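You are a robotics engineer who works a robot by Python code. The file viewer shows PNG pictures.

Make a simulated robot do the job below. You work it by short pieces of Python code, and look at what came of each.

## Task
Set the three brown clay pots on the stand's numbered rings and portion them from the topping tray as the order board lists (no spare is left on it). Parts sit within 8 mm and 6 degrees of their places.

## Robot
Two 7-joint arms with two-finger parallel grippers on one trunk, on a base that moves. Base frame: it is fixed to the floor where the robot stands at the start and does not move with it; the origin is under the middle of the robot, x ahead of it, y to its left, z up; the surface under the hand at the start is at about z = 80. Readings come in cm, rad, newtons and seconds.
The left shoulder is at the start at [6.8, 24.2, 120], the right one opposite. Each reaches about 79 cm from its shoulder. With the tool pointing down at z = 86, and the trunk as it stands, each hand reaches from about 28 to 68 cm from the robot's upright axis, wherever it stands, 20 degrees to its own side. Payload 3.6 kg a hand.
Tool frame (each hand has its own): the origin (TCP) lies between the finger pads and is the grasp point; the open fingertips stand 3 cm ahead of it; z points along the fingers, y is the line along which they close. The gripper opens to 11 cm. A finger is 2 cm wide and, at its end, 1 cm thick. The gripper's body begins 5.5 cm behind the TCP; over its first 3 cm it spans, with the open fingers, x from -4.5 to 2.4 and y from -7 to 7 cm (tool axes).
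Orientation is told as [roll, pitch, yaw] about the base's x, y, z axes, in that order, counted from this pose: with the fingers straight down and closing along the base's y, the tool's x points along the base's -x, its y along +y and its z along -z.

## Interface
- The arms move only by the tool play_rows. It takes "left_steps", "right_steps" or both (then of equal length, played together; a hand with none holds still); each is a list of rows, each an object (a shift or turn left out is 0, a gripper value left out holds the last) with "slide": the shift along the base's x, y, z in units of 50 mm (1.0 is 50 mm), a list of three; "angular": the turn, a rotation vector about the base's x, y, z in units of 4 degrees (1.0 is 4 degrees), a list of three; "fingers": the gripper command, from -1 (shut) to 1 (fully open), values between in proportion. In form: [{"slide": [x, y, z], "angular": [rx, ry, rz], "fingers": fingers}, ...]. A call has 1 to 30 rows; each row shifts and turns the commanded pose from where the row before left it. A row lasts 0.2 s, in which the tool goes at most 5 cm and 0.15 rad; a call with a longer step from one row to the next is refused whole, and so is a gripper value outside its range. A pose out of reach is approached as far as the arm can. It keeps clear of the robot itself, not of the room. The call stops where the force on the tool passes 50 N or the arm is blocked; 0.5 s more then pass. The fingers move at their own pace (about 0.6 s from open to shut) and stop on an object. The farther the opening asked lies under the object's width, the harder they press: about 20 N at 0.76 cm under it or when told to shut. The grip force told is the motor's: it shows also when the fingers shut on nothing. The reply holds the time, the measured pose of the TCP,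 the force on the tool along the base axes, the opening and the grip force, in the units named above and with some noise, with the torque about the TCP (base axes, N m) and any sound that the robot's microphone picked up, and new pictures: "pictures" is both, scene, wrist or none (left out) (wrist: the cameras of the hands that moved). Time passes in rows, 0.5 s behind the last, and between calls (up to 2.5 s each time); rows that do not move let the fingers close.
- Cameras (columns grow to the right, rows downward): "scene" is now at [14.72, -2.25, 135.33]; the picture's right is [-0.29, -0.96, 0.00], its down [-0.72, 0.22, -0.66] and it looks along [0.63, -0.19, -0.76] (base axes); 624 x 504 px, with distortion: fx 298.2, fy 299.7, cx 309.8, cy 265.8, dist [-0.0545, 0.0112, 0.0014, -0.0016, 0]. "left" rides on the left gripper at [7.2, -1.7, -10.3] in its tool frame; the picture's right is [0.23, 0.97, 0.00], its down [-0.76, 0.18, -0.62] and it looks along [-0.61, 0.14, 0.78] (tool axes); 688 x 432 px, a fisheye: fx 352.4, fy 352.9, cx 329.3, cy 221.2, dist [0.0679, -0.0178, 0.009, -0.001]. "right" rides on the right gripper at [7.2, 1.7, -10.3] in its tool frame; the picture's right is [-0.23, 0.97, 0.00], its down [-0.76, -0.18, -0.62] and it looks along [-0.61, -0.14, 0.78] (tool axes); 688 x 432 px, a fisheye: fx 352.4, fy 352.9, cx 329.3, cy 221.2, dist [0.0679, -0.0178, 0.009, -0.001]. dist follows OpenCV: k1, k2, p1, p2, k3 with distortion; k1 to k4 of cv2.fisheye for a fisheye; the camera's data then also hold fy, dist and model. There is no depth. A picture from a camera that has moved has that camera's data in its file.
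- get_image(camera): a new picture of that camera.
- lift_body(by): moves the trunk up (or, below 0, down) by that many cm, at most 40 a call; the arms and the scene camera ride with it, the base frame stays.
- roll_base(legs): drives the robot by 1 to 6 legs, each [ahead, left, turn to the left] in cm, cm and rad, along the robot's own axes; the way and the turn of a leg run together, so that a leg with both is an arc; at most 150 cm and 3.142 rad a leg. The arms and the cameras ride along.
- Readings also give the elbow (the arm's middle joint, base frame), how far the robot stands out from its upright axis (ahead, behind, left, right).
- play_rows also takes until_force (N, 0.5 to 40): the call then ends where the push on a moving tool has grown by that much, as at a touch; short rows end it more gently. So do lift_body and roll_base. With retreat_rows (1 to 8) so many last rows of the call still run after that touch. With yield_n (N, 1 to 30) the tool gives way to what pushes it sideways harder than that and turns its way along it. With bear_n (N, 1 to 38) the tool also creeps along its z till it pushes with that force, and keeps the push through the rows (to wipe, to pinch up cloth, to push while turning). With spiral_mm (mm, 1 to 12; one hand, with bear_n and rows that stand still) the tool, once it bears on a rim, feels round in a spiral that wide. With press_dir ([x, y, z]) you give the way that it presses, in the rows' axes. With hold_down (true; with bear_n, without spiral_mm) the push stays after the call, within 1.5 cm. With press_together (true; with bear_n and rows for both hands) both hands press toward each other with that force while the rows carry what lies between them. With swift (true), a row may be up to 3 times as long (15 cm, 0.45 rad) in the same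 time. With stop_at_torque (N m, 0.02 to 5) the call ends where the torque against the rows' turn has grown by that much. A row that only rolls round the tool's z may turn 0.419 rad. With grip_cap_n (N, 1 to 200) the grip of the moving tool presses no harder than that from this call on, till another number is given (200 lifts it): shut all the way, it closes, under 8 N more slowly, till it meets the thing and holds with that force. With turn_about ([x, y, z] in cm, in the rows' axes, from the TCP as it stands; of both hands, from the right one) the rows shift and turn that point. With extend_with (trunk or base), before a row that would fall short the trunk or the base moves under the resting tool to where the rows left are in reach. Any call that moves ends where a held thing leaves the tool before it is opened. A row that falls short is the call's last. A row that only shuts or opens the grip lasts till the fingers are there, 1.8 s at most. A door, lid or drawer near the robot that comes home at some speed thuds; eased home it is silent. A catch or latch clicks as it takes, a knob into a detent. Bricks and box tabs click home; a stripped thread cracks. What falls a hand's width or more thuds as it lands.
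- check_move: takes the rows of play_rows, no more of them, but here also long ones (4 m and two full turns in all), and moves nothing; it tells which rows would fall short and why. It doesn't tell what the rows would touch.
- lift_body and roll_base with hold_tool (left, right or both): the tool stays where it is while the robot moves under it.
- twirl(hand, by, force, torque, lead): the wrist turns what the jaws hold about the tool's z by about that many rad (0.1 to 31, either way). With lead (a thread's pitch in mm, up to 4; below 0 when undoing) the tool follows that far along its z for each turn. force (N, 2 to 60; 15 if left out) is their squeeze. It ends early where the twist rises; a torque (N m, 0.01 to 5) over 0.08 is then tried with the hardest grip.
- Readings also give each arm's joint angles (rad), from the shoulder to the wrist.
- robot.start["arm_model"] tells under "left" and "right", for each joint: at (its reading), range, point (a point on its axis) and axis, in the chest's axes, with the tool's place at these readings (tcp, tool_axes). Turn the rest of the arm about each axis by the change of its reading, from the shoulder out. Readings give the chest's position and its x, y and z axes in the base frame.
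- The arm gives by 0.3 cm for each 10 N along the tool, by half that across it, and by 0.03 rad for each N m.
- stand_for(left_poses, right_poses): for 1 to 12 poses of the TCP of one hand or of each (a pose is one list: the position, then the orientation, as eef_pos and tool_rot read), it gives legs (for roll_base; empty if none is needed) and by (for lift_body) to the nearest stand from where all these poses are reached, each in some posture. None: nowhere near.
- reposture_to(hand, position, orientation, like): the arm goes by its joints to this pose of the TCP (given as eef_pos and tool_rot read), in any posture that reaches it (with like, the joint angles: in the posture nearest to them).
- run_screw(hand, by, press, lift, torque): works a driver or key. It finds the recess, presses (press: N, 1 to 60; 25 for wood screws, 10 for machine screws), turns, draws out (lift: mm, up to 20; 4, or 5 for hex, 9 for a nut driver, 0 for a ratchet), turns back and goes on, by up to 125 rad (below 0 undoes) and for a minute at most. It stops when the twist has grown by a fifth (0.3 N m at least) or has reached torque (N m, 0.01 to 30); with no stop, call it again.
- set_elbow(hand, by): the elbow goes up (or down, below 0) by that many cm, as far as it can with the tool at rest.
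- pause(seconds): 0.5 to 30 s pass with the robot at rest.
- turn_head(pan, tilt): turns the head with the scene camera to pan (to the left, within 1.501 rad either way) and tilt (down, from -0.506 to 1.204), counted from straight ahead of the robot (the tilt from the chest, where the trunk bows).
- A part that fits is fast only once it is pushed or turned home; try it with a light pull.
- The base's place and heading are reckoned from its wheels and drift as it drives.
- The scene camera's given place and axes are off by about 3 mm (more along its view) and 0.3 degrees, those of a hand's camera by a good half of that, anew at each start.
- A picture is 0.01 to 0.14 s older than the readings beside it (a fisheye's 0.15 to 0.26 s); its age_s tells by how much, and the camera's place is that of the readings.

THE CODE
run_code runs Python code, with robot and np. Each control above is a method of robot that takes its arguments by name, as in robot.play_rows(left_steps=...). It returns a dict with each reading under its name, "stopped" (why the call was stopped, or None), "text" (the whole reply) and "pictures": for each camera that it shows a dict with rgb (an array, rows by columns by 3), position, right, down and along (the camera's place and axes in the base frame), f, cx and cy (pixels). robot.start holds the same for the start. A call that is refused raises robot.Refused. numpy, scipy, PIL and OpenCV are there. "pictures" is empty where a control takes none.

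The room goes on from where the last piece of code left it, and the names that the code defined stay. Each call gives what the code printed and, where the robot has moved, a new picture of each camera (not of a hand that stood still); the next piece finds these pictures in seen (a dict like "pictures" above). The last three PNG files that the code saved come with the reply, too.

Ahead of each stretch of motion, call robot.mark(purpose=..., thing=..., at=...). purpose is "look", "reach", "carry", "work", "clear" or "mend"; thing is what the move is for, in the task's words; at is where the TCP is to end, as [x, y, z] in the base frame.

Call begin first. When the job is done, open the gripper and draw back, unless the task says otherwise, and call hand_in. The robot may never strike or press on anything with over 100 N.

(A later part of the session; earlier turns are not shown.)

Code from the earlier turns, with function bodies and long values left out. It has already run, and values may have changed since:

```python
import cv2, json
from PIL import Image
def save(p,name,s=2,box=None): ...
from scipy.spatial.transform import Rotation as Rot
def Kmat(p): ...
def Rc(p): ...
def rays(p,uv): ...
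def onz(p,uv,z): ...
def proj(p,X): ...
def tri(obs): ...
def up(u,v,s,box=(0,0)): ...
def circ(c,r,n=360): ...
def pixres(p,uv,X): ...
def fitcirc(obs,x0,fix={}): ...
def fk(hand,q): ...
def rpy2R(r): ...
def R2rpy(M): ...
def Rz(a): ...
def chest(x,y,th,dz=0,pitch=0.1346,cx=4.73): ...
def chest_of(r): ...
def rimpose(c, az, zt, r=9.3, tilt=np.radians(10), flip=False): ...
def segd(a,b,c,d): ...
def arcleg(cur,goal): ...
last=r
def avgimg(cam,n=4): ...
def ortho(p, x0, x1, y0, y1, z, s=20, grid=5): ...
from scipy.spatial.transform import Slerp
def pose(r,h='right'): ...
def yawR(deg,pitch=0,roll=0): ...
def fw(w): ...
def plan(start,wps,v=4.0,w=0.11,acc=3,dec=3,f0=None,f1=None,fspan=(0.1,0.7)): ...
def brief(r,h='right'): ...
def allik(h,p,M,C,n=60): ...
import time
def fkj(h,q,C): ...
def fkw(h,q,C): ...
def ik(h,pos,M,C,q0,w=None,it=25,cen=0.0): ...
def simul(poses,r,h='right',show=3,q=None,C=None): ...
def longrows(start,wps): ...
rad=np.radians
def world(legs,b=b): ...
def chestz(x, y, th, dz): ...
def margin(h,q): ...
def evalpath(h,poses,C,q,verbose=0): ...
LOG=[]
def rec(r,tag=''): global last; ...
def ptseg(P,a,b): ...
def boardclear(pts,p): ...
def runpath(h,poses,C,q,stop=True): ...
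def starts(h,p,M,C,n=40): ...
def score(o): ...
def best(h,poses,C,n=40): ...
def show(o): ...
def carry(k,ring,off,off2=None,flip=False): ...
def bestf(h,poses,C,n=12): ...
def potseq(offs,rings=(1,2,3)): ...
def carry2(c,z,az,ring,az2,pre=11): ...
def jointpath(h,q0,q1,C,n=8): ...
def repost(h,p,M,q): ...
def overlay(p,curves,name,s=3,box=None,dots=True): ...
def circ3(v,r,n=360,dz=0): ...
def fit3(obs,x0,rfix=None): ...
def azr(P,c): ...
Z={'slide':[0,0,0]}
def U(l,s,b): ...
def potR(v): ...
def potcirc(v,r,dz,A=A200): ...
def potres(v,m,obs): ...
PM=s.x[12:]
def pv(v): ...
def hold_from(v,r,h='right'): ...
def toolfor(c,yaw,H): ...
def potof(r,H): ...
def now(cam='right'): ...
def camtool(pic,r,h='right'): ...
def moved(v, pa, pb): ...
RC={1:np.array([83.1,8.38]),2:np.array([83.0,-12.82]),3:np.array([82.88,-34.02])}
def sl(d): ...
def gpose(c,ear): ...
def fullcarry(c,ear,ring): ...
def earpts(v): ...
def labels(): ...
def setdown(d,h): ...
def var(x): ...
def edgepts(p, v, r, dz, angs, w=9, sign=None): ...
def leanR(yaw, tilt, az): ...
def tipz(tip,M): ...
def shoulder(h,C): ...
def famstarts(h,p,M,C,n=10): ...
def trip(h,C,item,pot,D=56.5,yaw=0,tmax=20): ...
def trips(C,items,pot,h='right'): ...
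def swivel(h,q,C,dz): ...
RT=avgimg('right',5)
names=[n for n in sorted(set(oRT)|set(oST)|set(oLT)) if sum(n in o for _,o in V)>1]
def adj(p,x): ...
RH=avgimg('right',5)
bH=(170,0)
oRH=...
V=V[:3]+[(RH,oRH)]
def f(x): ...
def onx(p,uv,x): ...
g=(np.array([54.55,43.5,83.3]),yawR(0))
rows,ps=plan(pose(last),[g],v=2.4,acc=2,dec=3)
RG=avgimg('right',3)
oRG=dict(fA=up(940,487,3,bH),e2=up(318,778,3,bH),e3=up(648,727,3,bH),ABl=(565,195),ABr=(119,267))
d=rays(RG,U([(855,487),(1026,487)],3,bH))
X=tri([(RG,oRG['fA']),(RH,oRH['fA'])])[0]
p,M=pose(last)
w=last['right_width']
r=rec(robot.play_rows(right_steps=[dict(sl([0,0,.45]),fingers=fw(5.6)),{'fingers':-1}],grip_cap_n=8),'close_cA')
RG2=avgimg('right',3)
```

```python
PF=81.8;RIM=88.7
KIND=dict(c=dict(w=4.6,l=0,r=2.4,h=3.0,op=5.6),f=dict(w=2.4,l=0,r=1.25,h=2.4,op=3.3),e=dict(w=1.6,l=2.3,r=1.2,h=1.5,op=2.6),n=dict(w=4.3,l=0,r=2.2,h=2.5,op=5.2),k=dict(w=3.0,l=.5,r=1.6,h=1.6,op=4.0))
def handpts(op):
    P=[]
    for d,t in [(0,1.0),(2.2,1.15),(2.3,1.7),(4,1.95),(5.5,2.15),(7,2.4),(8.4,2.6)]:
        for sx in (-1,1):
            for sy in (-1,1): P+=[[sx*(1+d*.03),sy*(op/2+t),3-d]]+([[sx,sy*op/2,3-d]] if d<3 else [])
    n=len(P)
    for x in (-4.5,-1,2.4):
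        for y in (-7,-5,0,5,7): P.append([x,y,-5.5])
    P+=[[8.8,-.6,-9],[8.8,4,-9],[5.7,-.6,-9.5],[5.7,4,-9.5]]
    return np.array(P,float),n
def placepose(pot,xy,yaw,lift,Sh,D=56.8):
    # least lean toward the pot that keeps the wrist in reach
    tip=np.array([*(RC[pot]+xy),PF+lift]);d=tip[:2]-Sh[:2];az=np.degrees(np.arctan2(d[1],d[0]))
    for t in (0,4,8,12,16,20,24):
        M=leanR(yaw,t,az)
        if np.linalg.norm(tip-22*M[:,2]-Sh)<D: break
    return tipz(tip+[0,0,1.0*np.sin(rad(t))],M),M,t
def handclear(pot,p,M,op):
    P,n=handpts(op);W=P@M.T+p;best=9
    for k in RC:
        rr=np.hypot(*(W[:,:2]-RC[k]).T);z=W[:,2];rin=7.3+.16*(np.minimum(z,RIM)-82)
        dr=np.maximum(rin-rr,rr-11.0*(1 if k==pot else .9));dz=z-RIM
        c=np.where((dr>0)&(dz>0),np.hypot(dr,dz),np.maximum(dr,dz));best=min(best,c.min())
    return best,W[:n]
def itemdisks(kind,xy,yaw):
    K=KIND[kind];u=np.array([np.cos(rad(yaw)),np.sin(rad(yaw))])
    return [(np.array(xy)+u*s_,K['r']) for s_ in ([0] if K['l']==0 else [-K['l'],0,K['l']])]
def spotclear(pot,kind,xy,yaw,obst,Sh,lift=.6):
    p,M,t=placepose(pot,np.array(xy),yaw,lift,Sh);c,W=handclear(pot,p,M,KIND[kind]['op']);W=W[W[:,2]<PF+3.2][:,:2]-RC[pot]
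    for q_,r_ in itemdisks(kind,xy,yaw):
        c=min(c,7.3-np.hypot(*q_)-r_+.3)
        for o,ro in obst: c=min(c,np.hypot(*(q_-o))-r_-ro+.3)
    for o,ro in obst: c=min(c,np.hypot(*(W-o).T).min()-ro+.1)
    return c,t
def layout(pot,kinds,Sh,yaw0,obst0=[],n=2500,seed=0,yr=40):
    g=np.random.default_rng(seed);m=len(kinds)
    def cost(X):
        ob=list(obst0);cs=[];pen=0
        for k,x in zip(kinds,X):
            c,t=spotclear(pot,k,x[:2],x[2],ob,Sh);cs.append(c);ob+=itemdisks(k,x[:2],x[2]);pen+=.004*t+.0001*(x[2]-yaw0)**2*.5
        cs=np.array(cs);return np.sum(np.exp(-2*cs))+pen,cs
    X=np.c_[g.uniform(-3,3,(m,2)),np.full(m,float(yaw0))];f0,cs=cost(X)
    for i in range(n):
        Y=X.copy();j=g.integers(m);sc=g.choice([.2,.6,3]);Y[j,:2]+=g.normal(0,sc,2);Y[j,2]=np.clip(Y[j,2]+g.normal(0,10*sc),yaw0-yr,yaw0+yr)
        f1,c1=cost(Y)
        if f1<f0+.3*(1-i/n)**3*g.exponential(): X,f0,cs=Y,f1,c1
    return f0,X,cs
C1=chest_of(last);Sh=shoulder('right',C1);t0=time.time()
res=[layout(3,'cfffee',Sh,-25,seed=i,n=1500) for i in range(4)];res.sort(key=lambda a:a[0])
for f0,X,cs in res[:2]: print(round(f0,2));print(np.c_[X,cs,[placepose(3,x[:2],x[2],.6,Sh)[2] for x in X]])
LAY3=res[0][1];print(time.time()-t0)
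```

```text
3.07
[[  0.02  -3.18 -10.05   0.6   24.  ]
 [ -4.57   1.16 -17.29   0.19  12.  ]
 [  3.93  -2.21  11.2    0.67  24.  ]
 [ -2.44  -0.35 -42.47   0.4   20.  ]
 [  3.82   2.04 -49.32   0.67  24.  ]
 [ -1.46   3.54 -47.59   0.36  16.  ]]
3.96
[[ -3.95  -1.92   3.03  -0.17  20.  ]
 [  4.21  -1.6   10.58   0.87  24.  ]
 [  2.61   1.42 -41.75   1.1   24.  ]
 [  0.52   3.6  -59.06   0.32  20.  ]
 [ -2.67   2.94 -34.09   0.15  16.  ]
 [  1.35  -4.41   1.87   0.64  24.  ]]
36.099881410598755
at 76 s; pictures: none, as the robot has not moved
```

```python
placepose.__defaults__=(58.3,)
res=[layout(3,'cfffee',Sh,-25,seed=i,n=1500) for i in range(6)];res.sort(key=lambda a:a[0])
for f0,X,cs in res[:2]: print(round(f0,2));print(np.c_[X,cs,[placepose(3,x[:2],x[2],.6,Sh)[2] for x in X]])
LAY3=res[0][1]
def carrywp(start,place,rise=8.5):
    p,M=start;pp,Mp=place;a=p-M[:,2]*rise;b=pp-Mp[:,2]*(94.0-pp[2])/-Mp[2,2]
    sl_=Slerp([0,1],Rot.from_matrix([M,Mp]));wp=[(a,M)]
    L_=a[1]-b[1]
    if L_>25:
        wp.append((np.array([max(a[0]*.55+b[0]*.45,69),a[1]-.28*L_,95.5]),sl_(.25).as_matrix()))
        wp.append((np.array([max(a[0]*.15+b[0]*.85,76),a[1]-.7*L_,96]),sl_(.7).as_matrix()))
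    else: wp.append((np.array([(a[0]+b[0])/2,(a[1]+b[1])/2,95.3]),sl_(.5).as_matrix()))
    return wp+[(b,Mp),(pp,Mp)]
pl=placepose(3,LAY3[0][:2],LAY3[0][2],1.6,Sh)[:2]
rows,ps=plan(pose(last),carrywp(pose(last),pl),v=4.7,acc=3,dec=4);print(len(rows));simul(ps,last,show=2)
print(robot.check_move(right_steps=rows)['text'])
```

```text
2.81
[[  0.09  -3.11 -29.5    0.65  24.  ]
 [ -1.89   0.44 -54.13   0.71  16.  ]
 [ -4.61  -0.83  -2.63   0.5   12.  ]
 [  4.08  -1.74   7.19   0.87  24.  ]
 [  4.16   2.   -45.83   0.47  24.  ]
 [ -1.01   4.06 -44.43   0.14  12.  ]]
2.93
[[  2.86  -3.4  -50.19   0.76  24.  ]
 [  1.74   0.11 -62.67   0.32  24.  ]
 [ -1.58   4.49 -65.     0.59   8.  ]
 [ -1.22  -3.81  -3.92   0.67  24.  ]
 [ -3.12  -0.38 -14.66   0.7   16.  ]
 [  2.53   3.4  -58.92   0.23  20.  ]]
24
0 [54.58 43.67 83.6 ] e 0.0 [ 1.28  0.16 -1.84  1.38  1.65 -1.42  2.32] elb [ 60.65  17.84 114.05] clr 11.5 dq 0
2 [54.56 43.68 88.3 ] e 0.0 [ 1.38  0.19 -1.82  1.5   1.74 -1.5   2.39] elb [ 62.03  17.48 116.92] clr 13.4 dq 0.07
4 [57.72 39.75 93.96] e 0.0 [ 1.51  0.35 -1.82  1.69  1.84 -1.58  2.48] elb [ 64.76  13.43 121.18] clr 16.5 dq 0.12
6 [63.25 32.22 94.93] e 0.0 [ 1.55  0.61 -1.83  1.83  1.81 -1.59  2.4 ] elb [ 66.37   5.54 122.48] clr 16.9 dq 0.13
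8 [68.05 24.17 95.42] e 0.0 [ 1.56  0.87 -1.84  1.91  1.78 -1.59  2.26] elb [ 65.81  -2.42 123.28] clr 18.4 dq 0.13
10 [70.98 15.26 95.68] e 0.0 [ 1.56  1.13 -1.85  1.99  1.7  -1.58  2.16] elb [ 63.16 -10.09 123.94] clr 18.7 dq 0.13
12 [73.03  6.1  95.86] e 0.0 [ 1.56  1.38 -1.86  2.03  1.62 -1.54  2.01] elb [ 58.79 -16.61 124.55] clr 18.1 dq 0.13
14 [74.69 -3.14 95.97] e 0.0 [ 1.55  1.6  -1.86  1.99  1.55 -1.45  1.81] elb [ 53.8  -21.21 125.2 ] clr 16.5 dq 0.11
16 [ 76.26 -12.4   95.99] e 0.0 [ 1.54  1.75 -1.88  1.86  1.5  -1.32  1.58] elb [ 49.67 -23.79 125.71] clr 15.7 dq 0.12
18 [ 77.37 -21.72  95.69] e 0.0 [ 1.55  1.84 -1.91  1.66  1.51 -1.16  1.31] elb [ 47.12 -24.96 125.89] clr 15.3 dq 0.14
20 [ 78.58 -30.99  94.81] e 0.0 [ 1.57  1.83 -2.    1.36  1.6  -0.96  1.01] elb [ 47.25 -24.9  125.51] clr 16.5 dq 0.17
22 [ 81.05 -35.87  89.89] e 0.0 [ 1.54  1.58 -2.36  0.93  2.06 -0.61  0.6 ] elb [ 53.58 -21.29 123.97] clr 15.8 dq 0.32
24 [ 82.04 -36.33  86.55] e 0.0 [ 1.22  1.38 -2.4   0.68  2.69 -0.51  0.21] elb [ 56.97 -17.94 120.96] clr 13.9 dq 0.42
every row is in reach
at 76 s; pictures: scene
```

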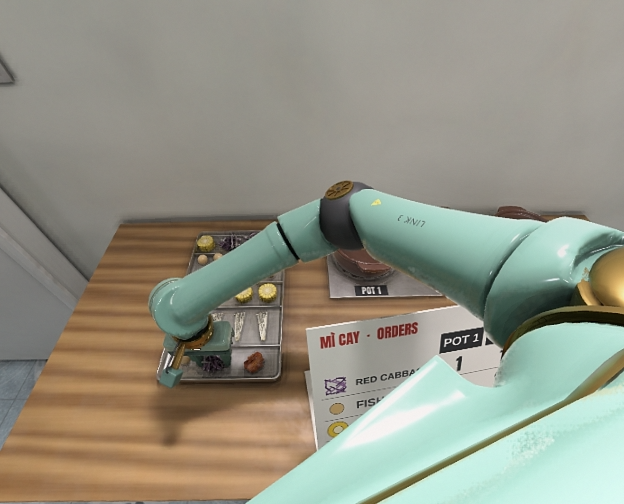

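```python
pl=placepose(3,np.array([0.2,-2.8]),-32,1.15,Sh);print(pl[0],pl[2]);pl=pl[:2]
rows,ps=plan(pose(last),carrywp(pose(last),pl),v=4.6,acc=3,dec=6);print(len(rows))
robot.mark(purpose='carry',thing='red cabbage',at=[float(a) for a in pl[0]])
r=rec(robot.play_rows(right_steps=rows),'carry_cA');brief(r)
RP=avgimg('right',3)
def potov(p,k,name='r.png',extra=[]): overlay(p,[potcirc(np.r_[RC[k],88.3,0,0,0],PM[0],0),circ([*RC[k],PF],7,60)]+extra,name,2.2)
potov(RP,3)
```

```text
[ 82.15 -36.03  86.1 ] 24
26
t 82.0 stop None pos [ 82.14 -36.16  86.07] rpy [ -3.61 -23.72 -31.  ] F [0.1, -0.1, -0.8] T [0.01, 0.01, 0.0] w 4.55 g 7.0 
   q [1.023, 1.384, -2.108, 0.663, 2.569, -0.529, 0.298] elb [56.45, -18.32, 120.38] chest [20.56, 23.38, 126.6]
   > right joints allow a turn about the tool's z of: [2.793, -3.316]
at 82 s; pictures: scene, right, r.png
```

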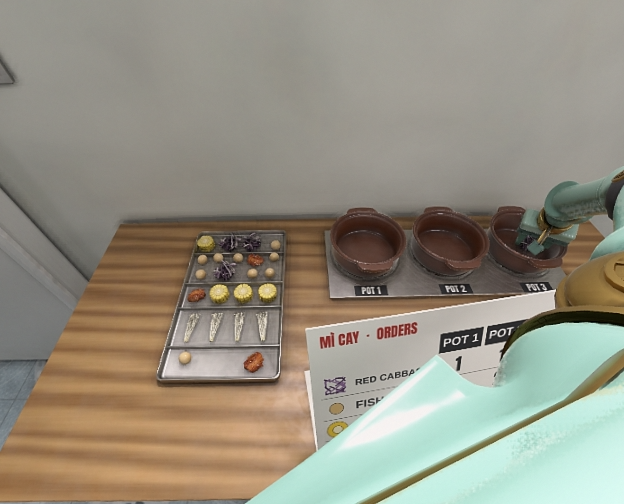

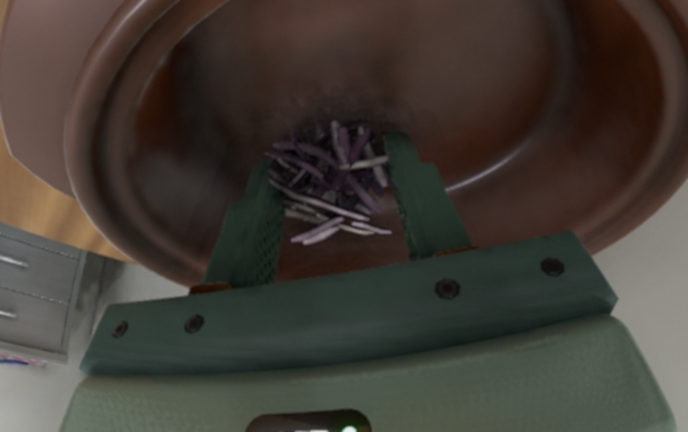

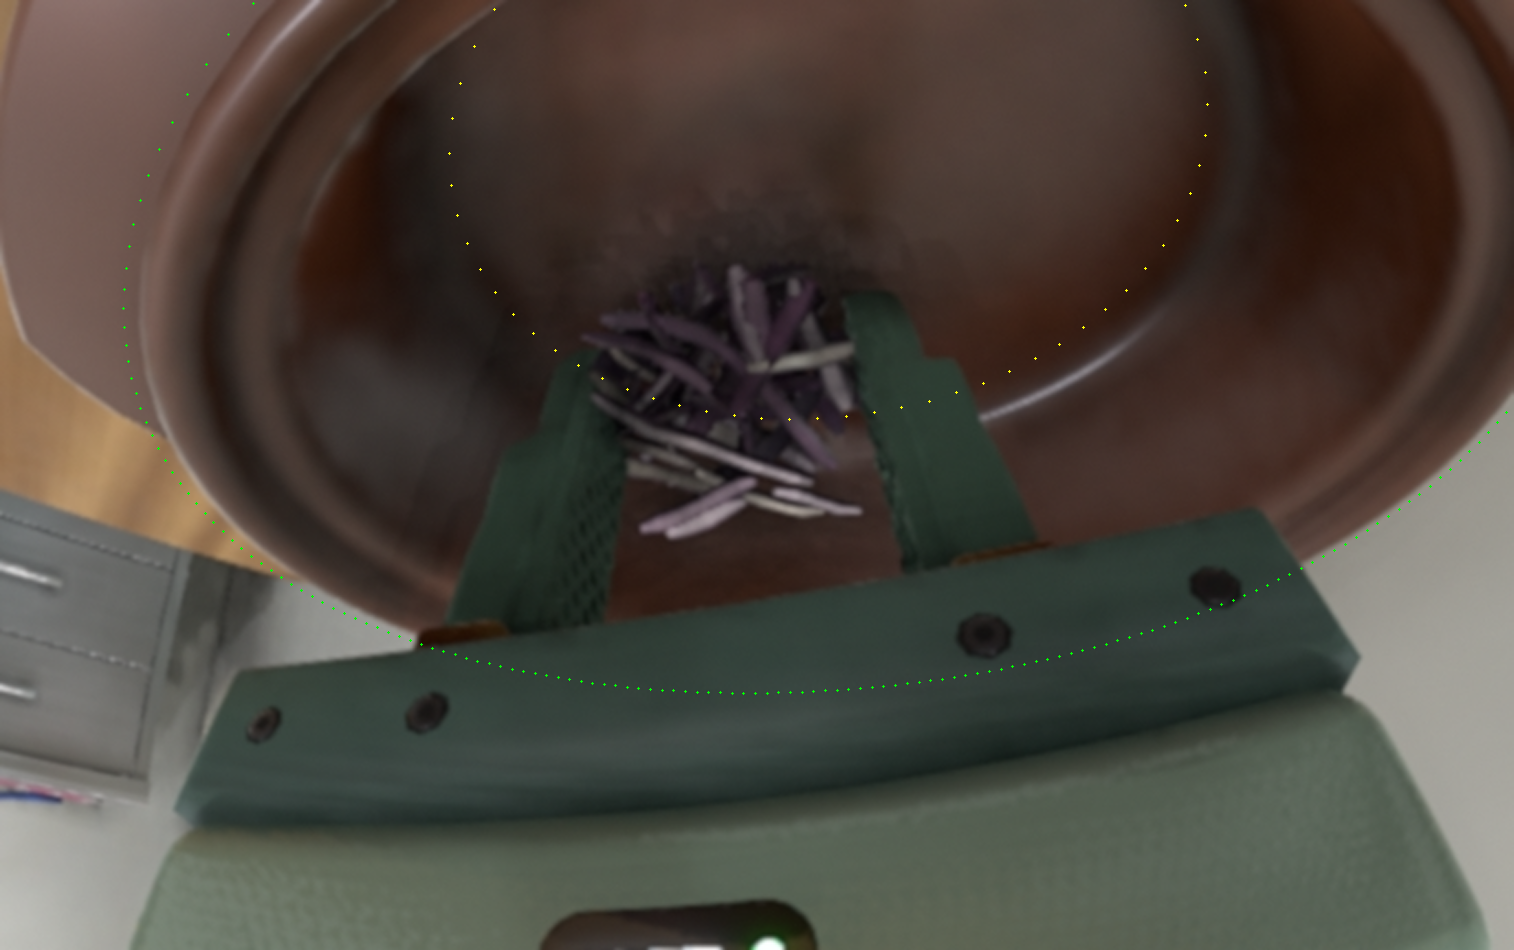

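```python
SM=avgimg('scene',6)
ZK=dict(f=81.6,n=82.85,e=80.9,k=81.2,c=81.6,A=81.35,B=81.35,C=81.35,D=81.35)
for n in names:
    print(n,*[np.round(onz(p,o[n],ZK[n[0]])[:2],2) if n in o else '      -      ' for p,o in V])
def returnwp(start,goal,rise=8.0):
    p,M=start;pp,Mp=goal;a=p-M[:,2]*(93.3-p[2])/-M[2,2];sl_=Slerp([0,1],Rot.from_matrix([M,Mp]));wp=[(a,M)]
    b=pp-Mp[:,2]*max(0,(91.5-pp[2]))/-Mp[2,2];L_=b[1]-a[1]
    if L_>25:
        wp.append((np.array([max(b[0]*.15+a[0]*.85,76),b[1]-.7*L_,95.5]),sl_(.3).as_matrix()))
        wp.append((np.array([max(b[0]*.55+a[0]*.45,69),b[1]-.28*L_,95.]),sl_(.8).as_matrix()))
    else: wp.append((np.array([(a[0]+b[0])/2,(a[1]+b[1])/2,94.8]),sl_(.6).as_matrix()))
    if np.linalg.norm(b-pp)>.5: wp.append((b,Mp))
    return wp+[(pp,Mp)]
Mg=leanR(0,8,0);hov=(tipz([77.1,37.5,81.1],Mg)-Mg[:,2]*6,Mg)
rows,ps=plan(pose(last),returnwp(pose(last),hov),v=4.7,acc=3,dec=4,f0=fw(5.6),f1=fw(3.6),fspan=(.4,.7));print(len(rows))
q=simul(ps+[(hov[0]+Mg[:,2]*6,Mg)],last,show=2);print(robot.check_move(right_steps=rows)['text'])
```

```text
ABl       -       [57.85 54.59] [57.94 54.19] [57.65 54.24]
ABr [57.74 30.03] [57.76 29.92] [57.55 30.17] [57.35 30.38]
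BCl [67.73 54.13] [67.6  54.45] [67.35 54.1 ]       -      
BCr [67.49 29.92] [67.51 29.91] [67.3 30. ]       -      
CDl [74.72 54.08] [74.86 54.6 ] [74.48 54.04]       -      
CDr [74.45 29.87] [74.77 29.84]       -             -      
DEr [84.33 29.75] [84.49 29.87]       -             -      
c3 [87.94 39.2 ] [88.38 39.04] [87.15 39.16]       -      
cA       -       [54.58 43.45] [54.35 43.66]       -      
cD       -       [78.31 44.98] [77.54 44.7 ]       -      
e1 [59.13 33.72] [59.39 33.91] [59.07 33.75]       -      
e2 [59.21 39.4 ] [59.46 39.55] [59.05 39.28] [59.   39.53]
e3 [59.29 44.95] [59.55 45.16] [59.16 44.93] [59.03 45.11]
e4 [59.29 50.69] [59.46 50.82] [59.19 50.55] [59.11 50.63]
f1 [77.11 33.19] [77.58 33.23] [76.85 33.41]       -      
f2 [77.12 37.53] [77.5  37.71] [76.83 37.68]       -      
f3 [77.26 50.73] [77.54 50.97] [77.08 50.83]       -      
f4 [82.4  32.35] [82.95 32.35]       -             -      
f5 [82.44 41.83]       -       [82.3 42. ]       -      
f6       -       [83.12 47.37] [82.4  47.33]       -      
f7 [82.28 51.28]       -       [81.96 51.44]       -      
f8 [86.79 32.18] [87.36 32.22]       -             -      
fA       -       [55.31 49.8 ] [55.13 49.71] [54.93 49.71]
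kA       -       [54.22 35.22] [53.81 35.45] [53.83 35.63]
kC [71.13 50.61] [71.33 50.82] [70.79 50.76]       -      
kD [81.83 37.35] [82.33 37.36] [81.62 37.63]       -      
n1 [70.91 33.38] [71.16 33.27] [70.42 33.59]       -      
n2 [70.94 39.1 ] [71.17 39.22] [70.55 39.23]       -      
n3 [71.   44.84] [71.21 45.04] [70.57 45.02]       -      
21
0 [ 82.14 -36.16  86.07] e 0.0 [ 1.01  1.38 -2.1   0.65  2.59 -0.53  0.29] elb [ 56.55 -18.04 120.1 ] clr 13.2 dq 0
2 [ 80.71 -35.54  90.23] e 0.0 [ 1.43  1.6  -2.22  0.97  2.   -0.61  0.68] elb [ 52.94 -21.72 124.42] clr 16.0 dq 0.41
4 [ 79.39 -28.98  94.53] e 0.0 [ 1.53  1.8  -1.98  1.38  1.59 -0.94  1.08] elb [ 48.15 -24.48 125.84] clr 16.4 dq 0.32
6 [ 79.24 -20.12  95.3 ] e 0.0 [ 1.52  1.78 -1.9   1.63  1.49 -1.11  1.35] elb [ 49.   -24.09 125.98] clr 15.8 dq 0.14
8 [ 79.02 -11.23  95.5 ] e 0.0 [ 1.52  1.67 -1.87  1.78  1.48 -1.25  1.57] elb [ 51.85 -22.5  125.62] clr 16.3 dq 0.12
10 [78.63 -2.34 95.44] e 0.0 [ 1.53  1.51 -1.86  1.85  1.52 -1.36  1.73] elb [ 55.84 -19.53 125.04] clr 17.5 dq 0.09
12 [78.15  6.54 95.29] e 0.0 [ 1.54  1.31 -1.85  1.85  1.58 -1.43  1.85] elb [ 60.13 -14.9  124.4 ] clr 18.9 dq 0.11
14 [77.59 15.42 95.06] e 0.0 [ 1.55  1.08 -1.84  1.77  1.65 -1.46  1.91] elb [ 63.75  -8.75 123.76] clr 18.7 dq 0.12
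16 [76.9  24.28 94.65] e 0.0 [ 1.54  0.83 -1.82  1.63  1.71 -1.48  1.96] elb [ 65.96  -1.33 123.  ] clr 18.3 dq 0.13
18 [76.08 33.07 93.62] e 0.0 [ 1.51  0.57 -1.8   1.39  1.76 -1.48  1.94] elb [ 66.13   6.85 121.68] clr 17.6 dq 0.13
20 [75.68 37.5  91.11] e 0.0 [ 1.45  0.41 -1.77  1.19  1.76 -1.43  1.84] elb [ 64.98  11.45 119.64] clr 16.4 dq 0.12
22 [76.68 37.5  84.07] e 0.0 [ 1.3   0.31 -1.76  0.92  1.68 -1.29  1.67] elb [ 62.92  13.83 115.34] clr 13.2 dq 0.23
every row is in reach
at 82 s; pictures: scene
```

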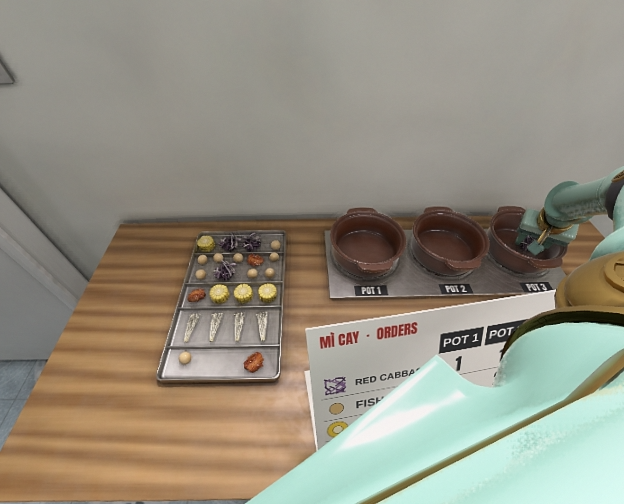

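```python
def release_and_go(op,goal,open_next,thing,nxt,still=True,at=None):
    p,M=pose(last)
    robot.mark(purpose='clear',thing=thing,at=[float(a) for a in p])
    r=rec(robot.play_rows(right_steps=[{'fingers':fw(op)}]),'open')
    pic=avgimg('right',2)
    rows,ps=plan((p,M),returnwp((p,M),goal),v=4.7,acc=3,dec=4,f0=fw(op),f1=fw(open_next),fspan=(.4,.7))
    robot.mark(purpose='reach',thing=nxt,at=[float(a) for a in (goal[0] if at is None else at)])
    r=rec(robot.play_rows(right_steps=rows+([Z] if still else [])),'go');brief(r);return pic
robot.mark(purpose='clear',thing='red cabbage',at=[80,-34,93.5])
r=rec(robot.play_rows(right_steps=[{'fingers':fw(5.7)}]),'open');brief(r);Po=avgimg('right',2)
robot.mark(purpose='reach',thing='fish ball',at=[76.7,37.5,84.1])
r=rec(robot.play_rows(right_steps=rows+[Z]),'hov_f2');brief(r)
RF=avgimg('right',5);SF=avgimg('scene',3)
Image.fromarray(ortho(RF,66,92,27,57,81.6,40,2)).save('o.png');save(Po,'p.png',1.5)
```

```text
t 82.7 stop None pos [ 82.12 -36.14  86.08] rpy [ -3.61 -23.72 -31.  ] F [-0.1, 0.0, 0.0] T [-0.01, -0.01, 0.01] w 5.65 g 0.0 
   q [1.028, 1.388, -2.112, 0.667, 2.564, -0.529, 0.304] elb [56.63, -18.07, 120.64] chest [20.58, 23.39, 126.59]
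   > right joints allow a turn about the tool's z of: [2.793, -3.316]
t 87.5 stop None pos [75.93 37.67 90.13] rpy [-0.17 -7.96 -0.06] F [0.4, 0.0, 1.0] T [-0.01, 0.01, 0.0] w 3.6 g 0.1 
   q [1.346, 0.407, -1.611, 1.152, 1.672, -1.525, 1.836] elb [64.39, 11.27, 116.89] chest [20.63, 23.32, 126.4]
   > right joints allow a turn about the tool's z of: [1.222, -4.712]
at 88 s; pictures: scene, right, o.png, p.png
```

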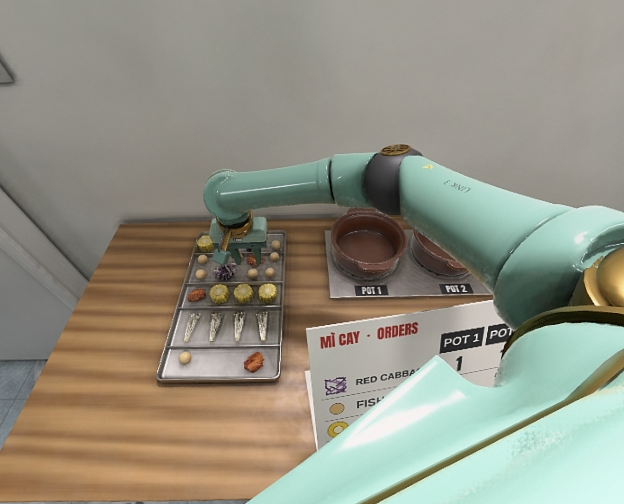

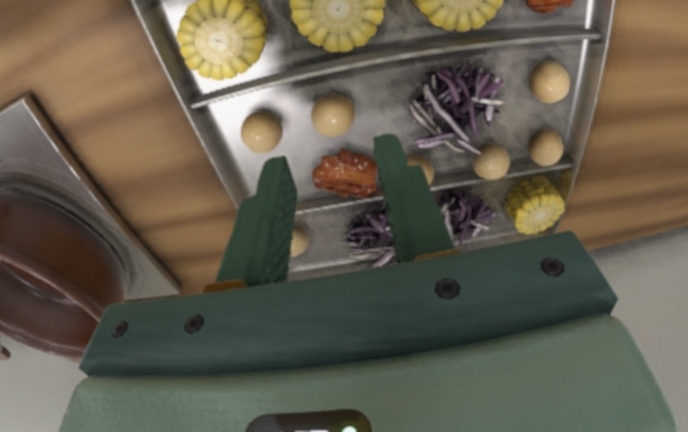

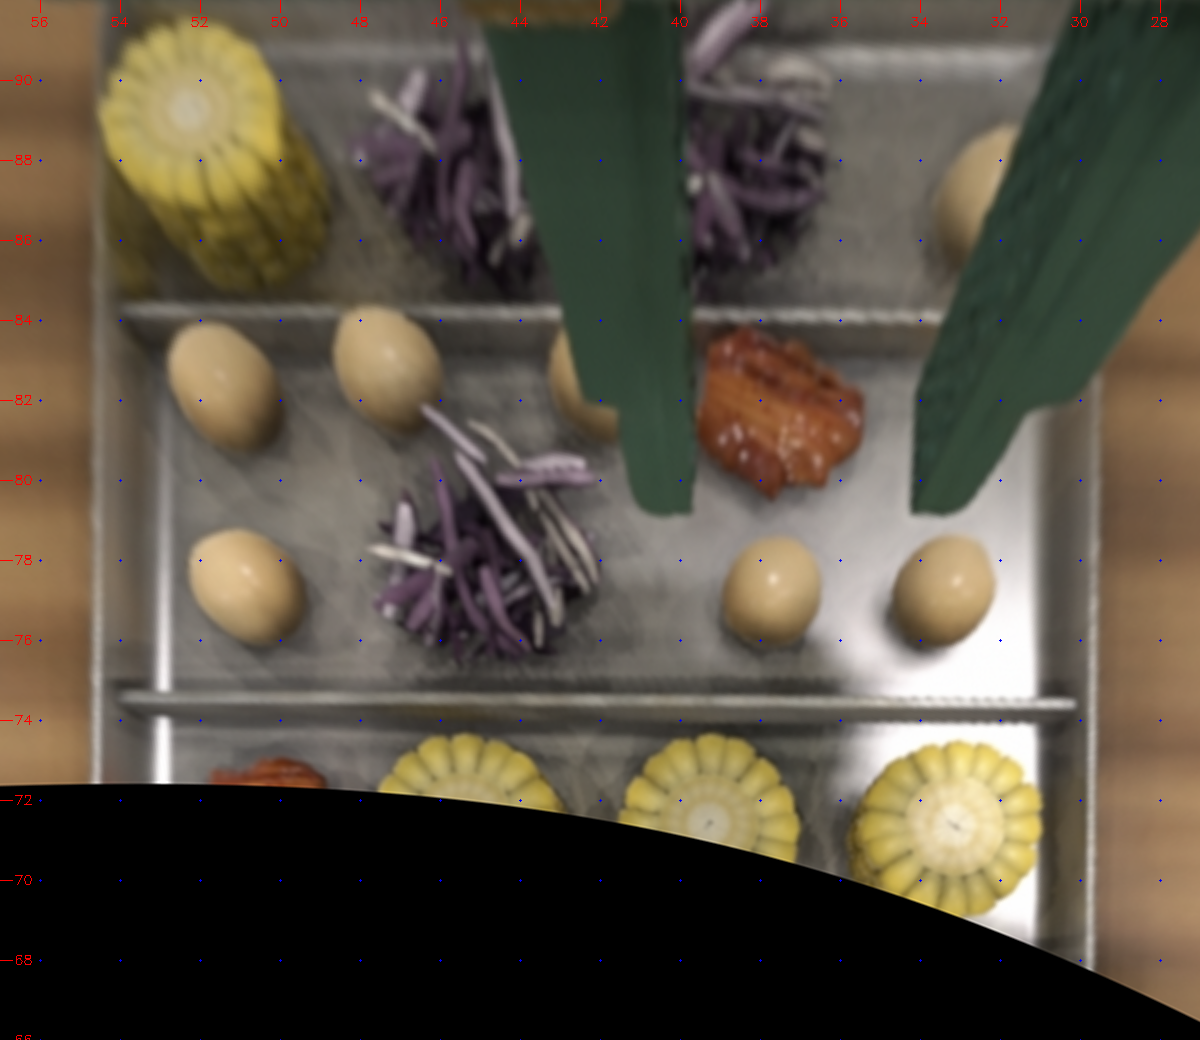

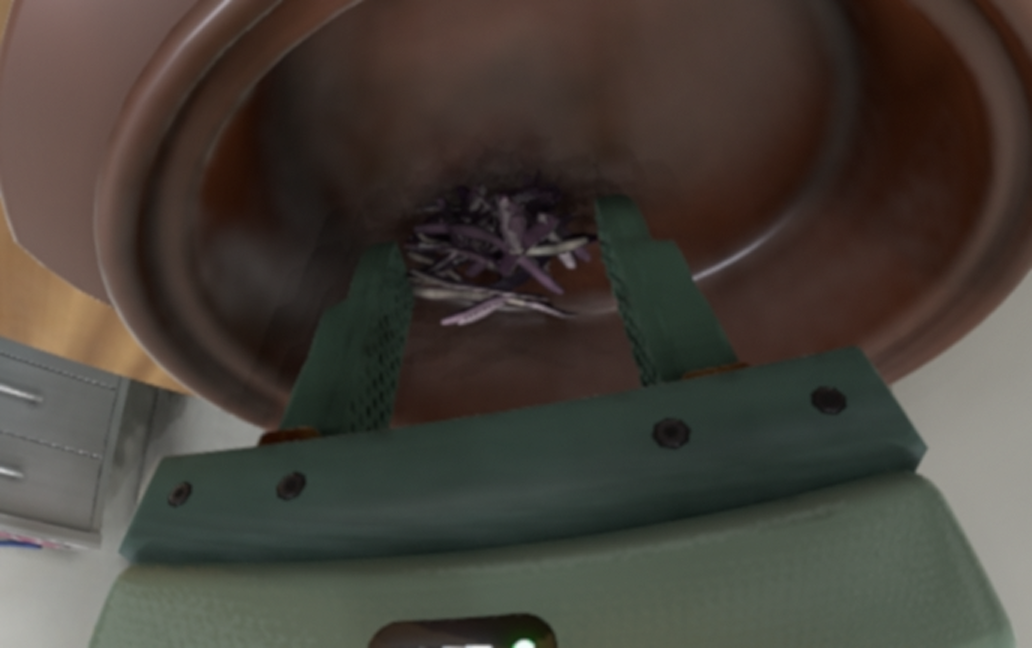

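```python
def graspat(c,M,tipz_):
    c=np.array(c,float);return c+M[:,2]*((c[2]-tipz_)/-M[2,2])-3*M[:,2],M
def down_and_close(g,via=True,cap=8):
    p,M=pose(last);wp=[g]
    if via and p[2]-g[0][2]>4.5: wp=[(g[0]-g[1][:,2]*3.2,g[1]),g]
    rows,ps=plan((p,M),wp,v=2.0,acc=2,dec=3);q=np.array(last['right_joint angles']);o=runpath('right',ps,chest_of(last),q)
    print('clearance',round(o['cl'],1));assert o['cl']>9.3
    r=rec(robot.play_rows(right_steps=rows),'down');brief(r)
    if r['stopped'] or abs(r['right_contact_force'][2])>3: return False
    r=rec(robot.play_rows(right_steps=[{'fingers':-1}],grip_cap_n=cap),'close');brief(r);return True
g=graspat([77.2,37.7,81.6],Mg,80.85);down_and_close(g)
```

```text
clearance 11.9
t 89.0 stop None pos [76.76 37.68 83.75] rpy [-0.17 -7.96 -0.06] F [0.4, 0.6, -0.1] T [-0.01, 0.0, 0.02] w 3.6 g 0.0 
   q [1.232, 0.309, -1.597, 0.911, 1.578, -1.374, 1.669] elb [62.26, 13.58, 113.41] chest [20.64, 23.32, 126.4]
   > right joints allow a turn about the tool's z of: [1.222, -4.538]
t 90.1 stop None pos [76.77 37.68 83.8 ] rpy [ 0.06 -8.02 -0.17] F [0.9, 0.2, 0.3] T [-0.01, -0.01, -0.02] w 2.19 g 7.4 
   q [1.232, 0.312, -1.595, 0.916, 1.576, -1.37, 1.67] elb [62.42, 13.62, 113.52] chest [20.64, 23.31, 126.4]
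   > right joints allow a turn about the tool's z of: [1.222, -4.538]
at 90 s; pictures: scene, right
```

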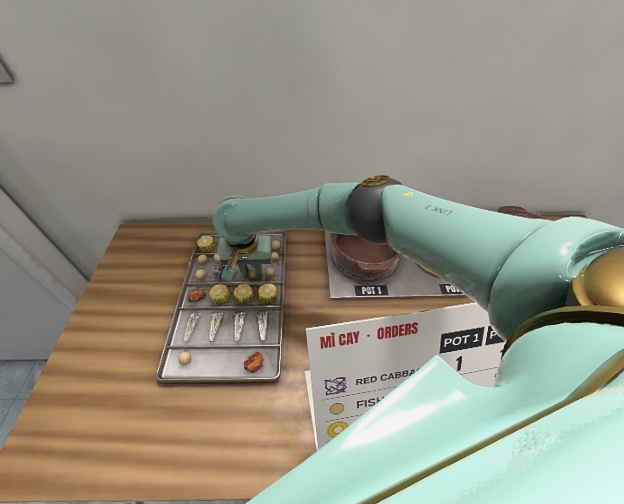

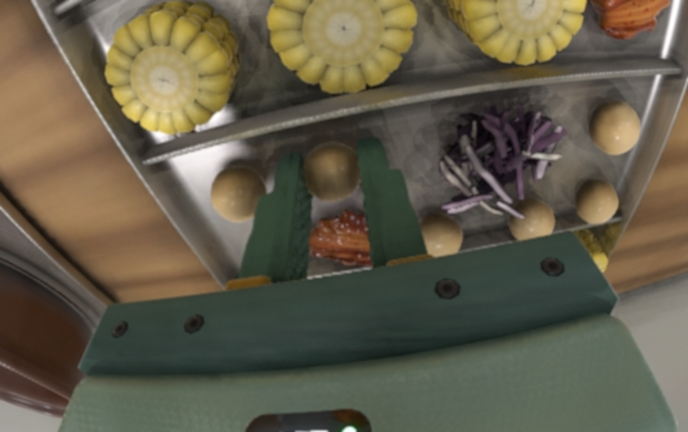

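```python
cb3=onz(Po,up(503,238,1.5),83.0)[:2]-RC[3];print(cb3)
OB={1:[],2:[],3:[(cb3,2.4)]}
res=[layout(3,'fffee',Sh,-25,OB[3],seed=i,n=1000) for i in range(4)];res.sort(key=lambda a:a[0])
f0,X,cs=res[0];print(np.c_[X,cs,[placepose(3,x[:2],x[2],.6,Sh)[2] for x in X]]);LAY3=X
def carry_to(pot,x,lift,thing,Sh=None,go=True):
    Sh=shoulder('right',chest_of(last));pl=placepose(pot,np.array(x[:2]),x[2],lift,Sh);t=pl[2];pl=pl[:2]
    rows,ps=plan(pose(last),carrywp(pose(last),pl),v=4.6,acc=3,dec=5)
    o=runpath('right',ps,chest_of(last),np.array(last['right_joint angles']));cm_=robot.check_move(right_steps=rows)['text']
    print('lean',t,'rows',len(rows),show(o),cm_)
    assert o and o['cl']>9.3 and cm_.startswith('every')
    if not go: return
    robot.mark(purpose='carry',thing=thing,at=[float(a) for a in pl[0]])
    r=rec(robot.play_rows(right_steps=rows),'carry');brief(r);return r
if cs.min()>0.1: carry_to(3,LAY3[0],.6,'fish ball')
```

```text
[ 0.41 -3.01]
[[  5.31  -1.34  -7.94   0.44  24.  ]
 [ -2.99   2.96 -43.24   1.     8.  ]
 [ -3.53  -1.85 -11.49   0.37  16.  ]
 [  1.68   2.68 -24.74   0.49  20.  ]
 [  0.96   1.16 -25.31  -0.53  20.  ]]
at 90 s; pictures: none, as the robot has not moved
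```

```python
def layout(pot,kinds,Sh,yaw0,obst0=[],n=2500,seed=0,yr=35,tp=.02):
    g=np.random.default_rng(seed);m=len(kinds)
    def cost(X):
        ob=list(obst0);cs=[];pen=0
        for k,x in zip(kinds,X):
            c,t=spotclear(pot,k,x[:2],x[2],ob,Sh);cs.append(c);ob+=itemdisks(k,x[:2],x[2]);pen+=tp*max(t-12,0)+.0001*(x[2]-yaw0)**2
        cs=np.array(cs);return np.sum(np.exp(-2*cs))+pen,cs
    X=np.c_[g.uniform(-3,3,(m,2)),np.full(m,float(yaw0))];f0,cs=cost(X)
    for i in range(n):
        Y=X.copy();j=g.integers(m);sc=g.choice([.2,.6,3]);Y[j,:2]+=g.normal(0,sc,2);Y[j,2]=np.clip(Y[j,2]+g.normal(0,10*sc),yaw0-yr,yaw0+yr)
        f1,c1=cost(Y)
        if f1<f0+.3*(1-i/n)**3*g.exponential(): X,f0,cs=Y,f1,c1
    return f0,X,cs
def bestlayout(pot,kinds,yaw0,tries=5,n=1000,**kw):
    Sh=shoulder('right',chest_of(last));f0,X,cs=min([layout(pot,kinds,Sh,yaw0,OB[pot],seed=i,n=n,**kw) for i in range(tries)],key=lambda a:a[0])
    print(np.c_[X,cs,[placepose(pot,x[:2],x[2],.6,Sh)[2] for x in X]]);return X,cs
LAY3,cs=bestlayout(3,'fffe',-25,6)
if cs.min()>0.25:
    carry_to(3,LAY3[0],.55,'fish ball');RP=avgimg('right',3);Image.fromarray(ortho(RP,74,92,-43,-25,82.8,45,2)).save('o.png')
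```

```text
[[ -0.11   2.39 -43.52   0.95  16.  ]
 [ -2.93   3.17 -39.14   0.61   8.  ]
 [ -3.34  -1.94 -13.18   0.49  16.  ]
 [  4.18   1.28 -49.37   0.69  24.  ]]
lean 16 rows 22 sc 0.73 m 0.47 cl 11.9 dq 0.17 q0 [ 1.23  0.31 -1.59  0.91  1.58 -1.37  1.67] q1 [ 1.07  1.4  -1.99  0.77  2.39 -0.7   0.71] every row is in reach
t 95.0 stop None pos [ 81.86 -31.27  85.58] rpy [  1.95 -16.04 -43.49] F [-0.8, -0.5, 0.8] T [-0.01, 0.0, 0.01] w 2.19 g 7.7 
   q [1.051, 1.414, -1.963, 0.78, 2.377, -0.693, 0.703] elb [56.48, -18.59, 121.1] chest [20.64, 23.29, 126.35]
   > right joints allow a turn about the tool's z of: [2.443, -3.665]
at 95 s; pictures: scene, right, o.png
```

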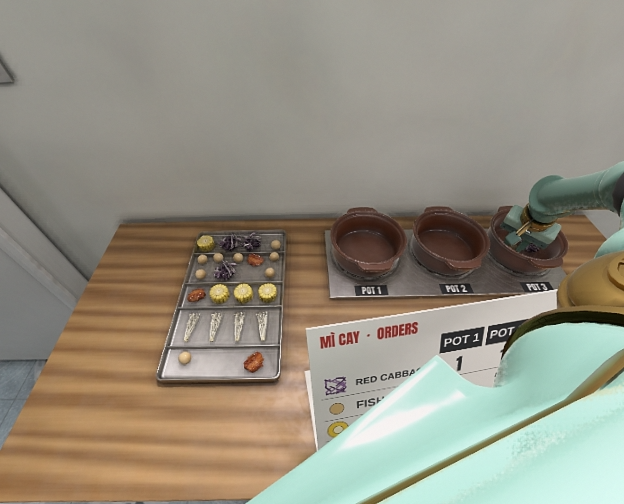

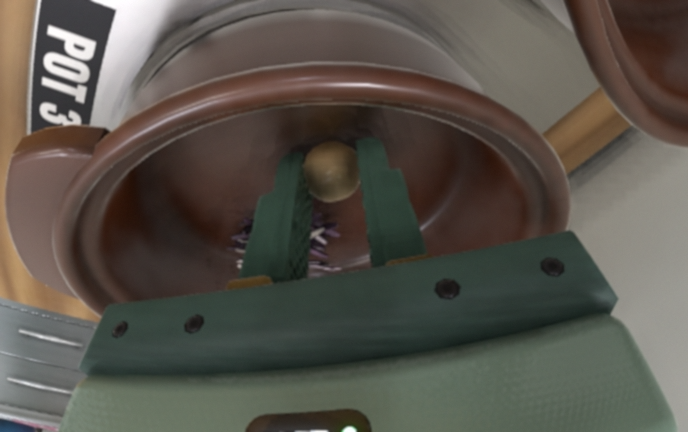

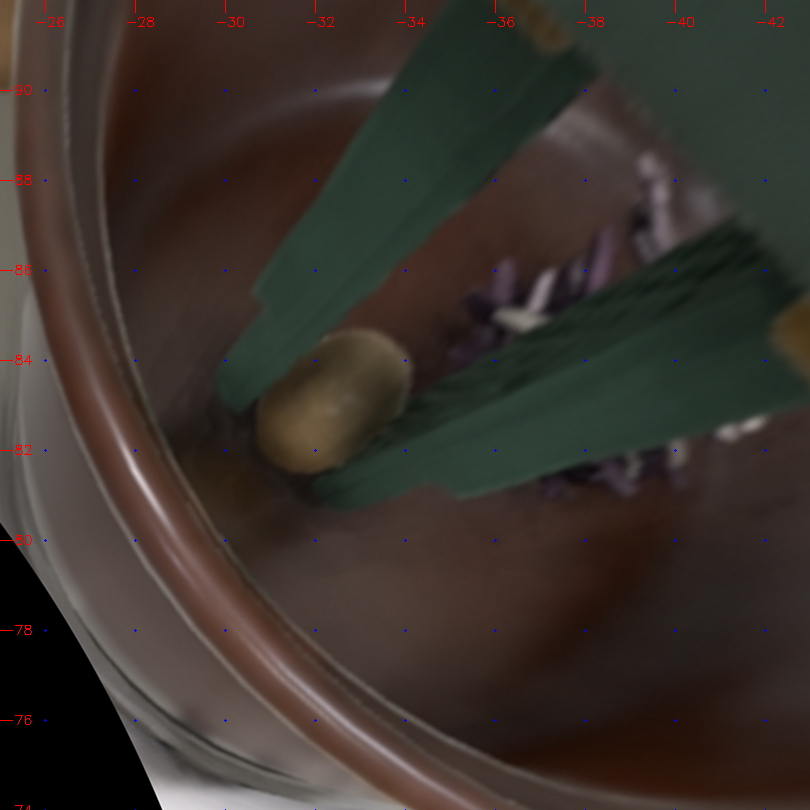

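```python
def release_go(op,g,op2,thing,nxt,hover=0,pot=None):
    p,M=pose(last);goal=(g[0]-g[1][:,2]*hover,g[1])
    wp=returnwp((p,M),goal)
    if hover==0: wp=wp[:-1]+[(g[0]-g[1][:,2]*3.3,g[1]),g]
    rows,ps=plan((p,M),wp,v=4.7,acc=3,dec=5 if hover==0 else 4,f0=fw(op),f1=fw(op2),fspan=(.3,.6))
    o=runpath('right',ps+([g] if hover else []),chest_of(last),np.array(last['right_joint angles']));cm_=robot.check_move(right_steps=rows)['text']
    print('rows',len(rows),show(o),cm_);assert o and o['cl']>9.3 and cm_.startswith('every')
    robot.mark(purpose='clear',thing=thing,at=[float(a) for a in wp[0][0]])
    rec(robot.play_rows(right_steps=[{'fingers':fw(op)}]),'open');pic=avgimg('right',2)
    robot.mark(purpose='reach',thing=nxt,at=[float(a) for a in g[0]])
    r=rec(robot.play_rows(right_steps=rows+([Z] if hover else [])),'go');brief(r);print('   aim',goal[0])
    return pic
def close(cap=8):
    r=last
    if r['stopped'] or abs(r['right_contact_force'][2])>3: print('NOT CLOSED');return False
    r=rec(robot.play_rows(right_steps=[{'fingers':-1}],grip_cap_n=cap),'close');brief(r);return True
g=graspat([77.25,33.5,81.6],Mg,80.9)
Po=release_go(3.3,g,3.4,'fish ball','fish ball');save(Po,'p.png',1.3);close()
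```

```text
rows 21 sc 0.82 m 0.50 cl 12.6 dq 0.20 q0 [ 1.06  1.42 -1.97  0.79  2.36 -0.69  0.72] q1 [ 1.24  0.46 -1.64  1.1   1.57 -1.35  1.72] every row is in reach
t 100.4 stop None pos [76.92 33.47 83.69] rpy [-0.17 -7.85 -0.11] F [-0.4, -0.1, -0.1] T [-0.02, -0.01, 0.0] w 3.32 g 0.1 
   q [1.248, 0.452, -1.656, 1.082, 1.587, -1.34, 1.7] elb [64.01, 9.27, 114.3] chest [20.67, 23.38, 126.45]
   > right joints allow a turn about the tool's z of: [1.222, -4.712]
   aim [76.93 33.5  83.87]
t 101.6 stop None pos [77.2  33.47 83.7 ] rpy [-0.29 -7.73  0.  ] F [-0.7, 0.0, 0.8] T [-0.02, 0.03, 0.01] w 2.37 g 7.7 
   q [1.248, 0.45, -1.655, 1.075, 1.59, -1.34, 1.695] elb [64.01, 9.27, 114.3] chest [20.65, 23.37, 126.45]
   > right joints allow a turn about the tool's z of: [1.222, -4.712]
at 102 s; pictures: scene, right, p.png
```

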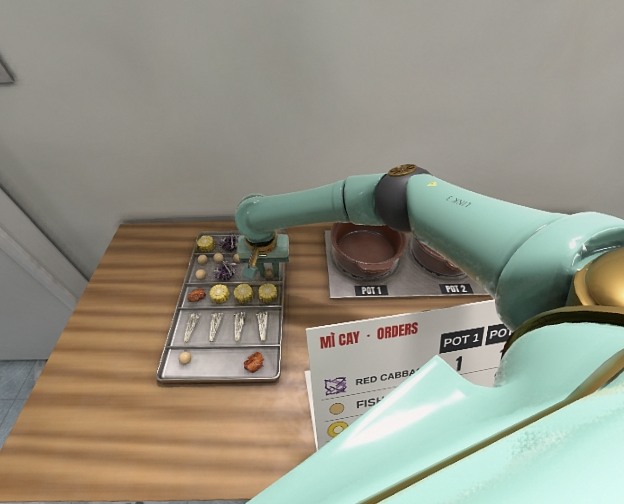

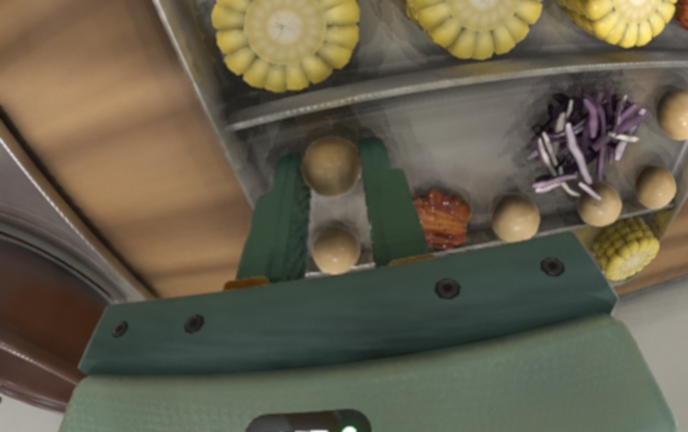

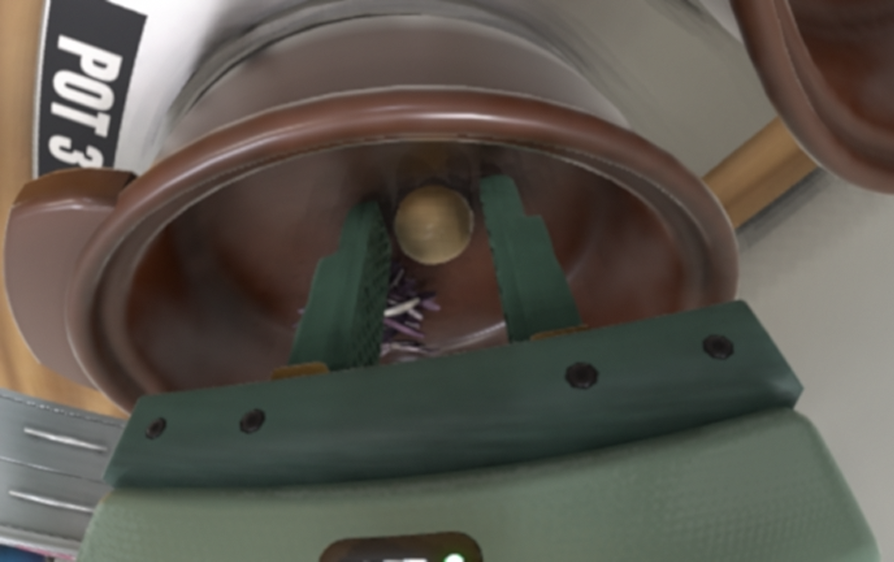

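```python
OB[3]=[(cb3,2.4),(LAY3[0][:2],1.25)]
def carry_hover(pot,x,lift,thing,hv=3.0):
    Sh=shoulder('right',chest_of(last));pl=placepose(pot,np.array(x[:2]),x[2],lift,Sh);t=pl[2];pl=pl[:2];h=(pl[0]-pl[1][:,2]*hv,pl[1])
    rows,ps=plan(pose(last),carrywp(pose(last),h),v=4.6,acc=3,dec=4)
    o=runpath('right',ps+[pl],chest_of(last),np.array(last['right_joint angles']));cm_=robot.check_move(right_steps=rows)['text']
    print('lean',t,'rows',len(rows),show(o),cm_);assert o and o['cl']>9.3 and cm_.startswith('every')
    robot.mark(purpose='carry',thing=thing,at=[float(a) for a in pl[0]])
    r=rec(robot.play_rows(right_steps=rows),'carry');brief(r);return pl
def potview(p,k,name='o.png',z=83.0,marks=[]):
    im=ortho(p,RC[k][0]-10,RC[k][0]+10,RC[k][1]-10,RC[k][1]+10,z,40,0)
    for i in range(-8,9,2):
        for j in range(-8,9,2): cv2.circle(im,(400-40*j,400-40*i),1,(0,255,255),-1)
        cv2.putText(im,str(i),(2,404-40*i),0,.45,(0,255,255),1);cv2.putText(im,str(i),(394-40*i,14),0,.45,(0,255,255),1)
    for o,ro in list(OB[k])+marks: cv2.circle(im,(int(400-40*o[1]),int(400-40*o[0])),int(40*ro),(0,255,0),1)
    if name: Image.fromarray(im).save(name)
    return im
pl=carry_hover(3,LAY3[1],.55,'fish ball');RP=avgimg('right',3);potview(RP,3);
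```

```text
lean 8 rows 20 sc 0.84 m 0.28 cl 12.7 dq 0.23 q0 [ 1.25  0.45 -1.66  1.07  1.59 -1.34  1.69] q1 [ 1.12  1.41 -2.08  0.76  2.58 -0.85  0.56] every row is in reach
t 106.1 stop None pos [ 79.24 -30.18  88.63] rpy [  0.17  -8.25 -39.3 ] F [0.9, 0.6, 0.0] T [0.0, 0.01, 0.01] w 2.37 g 7.8 
   q [1.208, 1.541, -1.963, 0.927, 2.316, -0.922, 0.744] elb [54.61, -20.39, 123.55] chest [20.58, 23.41, 126.25]
   > right joints allow a turn about the tool's z of: [2.269, -3.665]
at 106 s; pictures: scene, right, o.png
```

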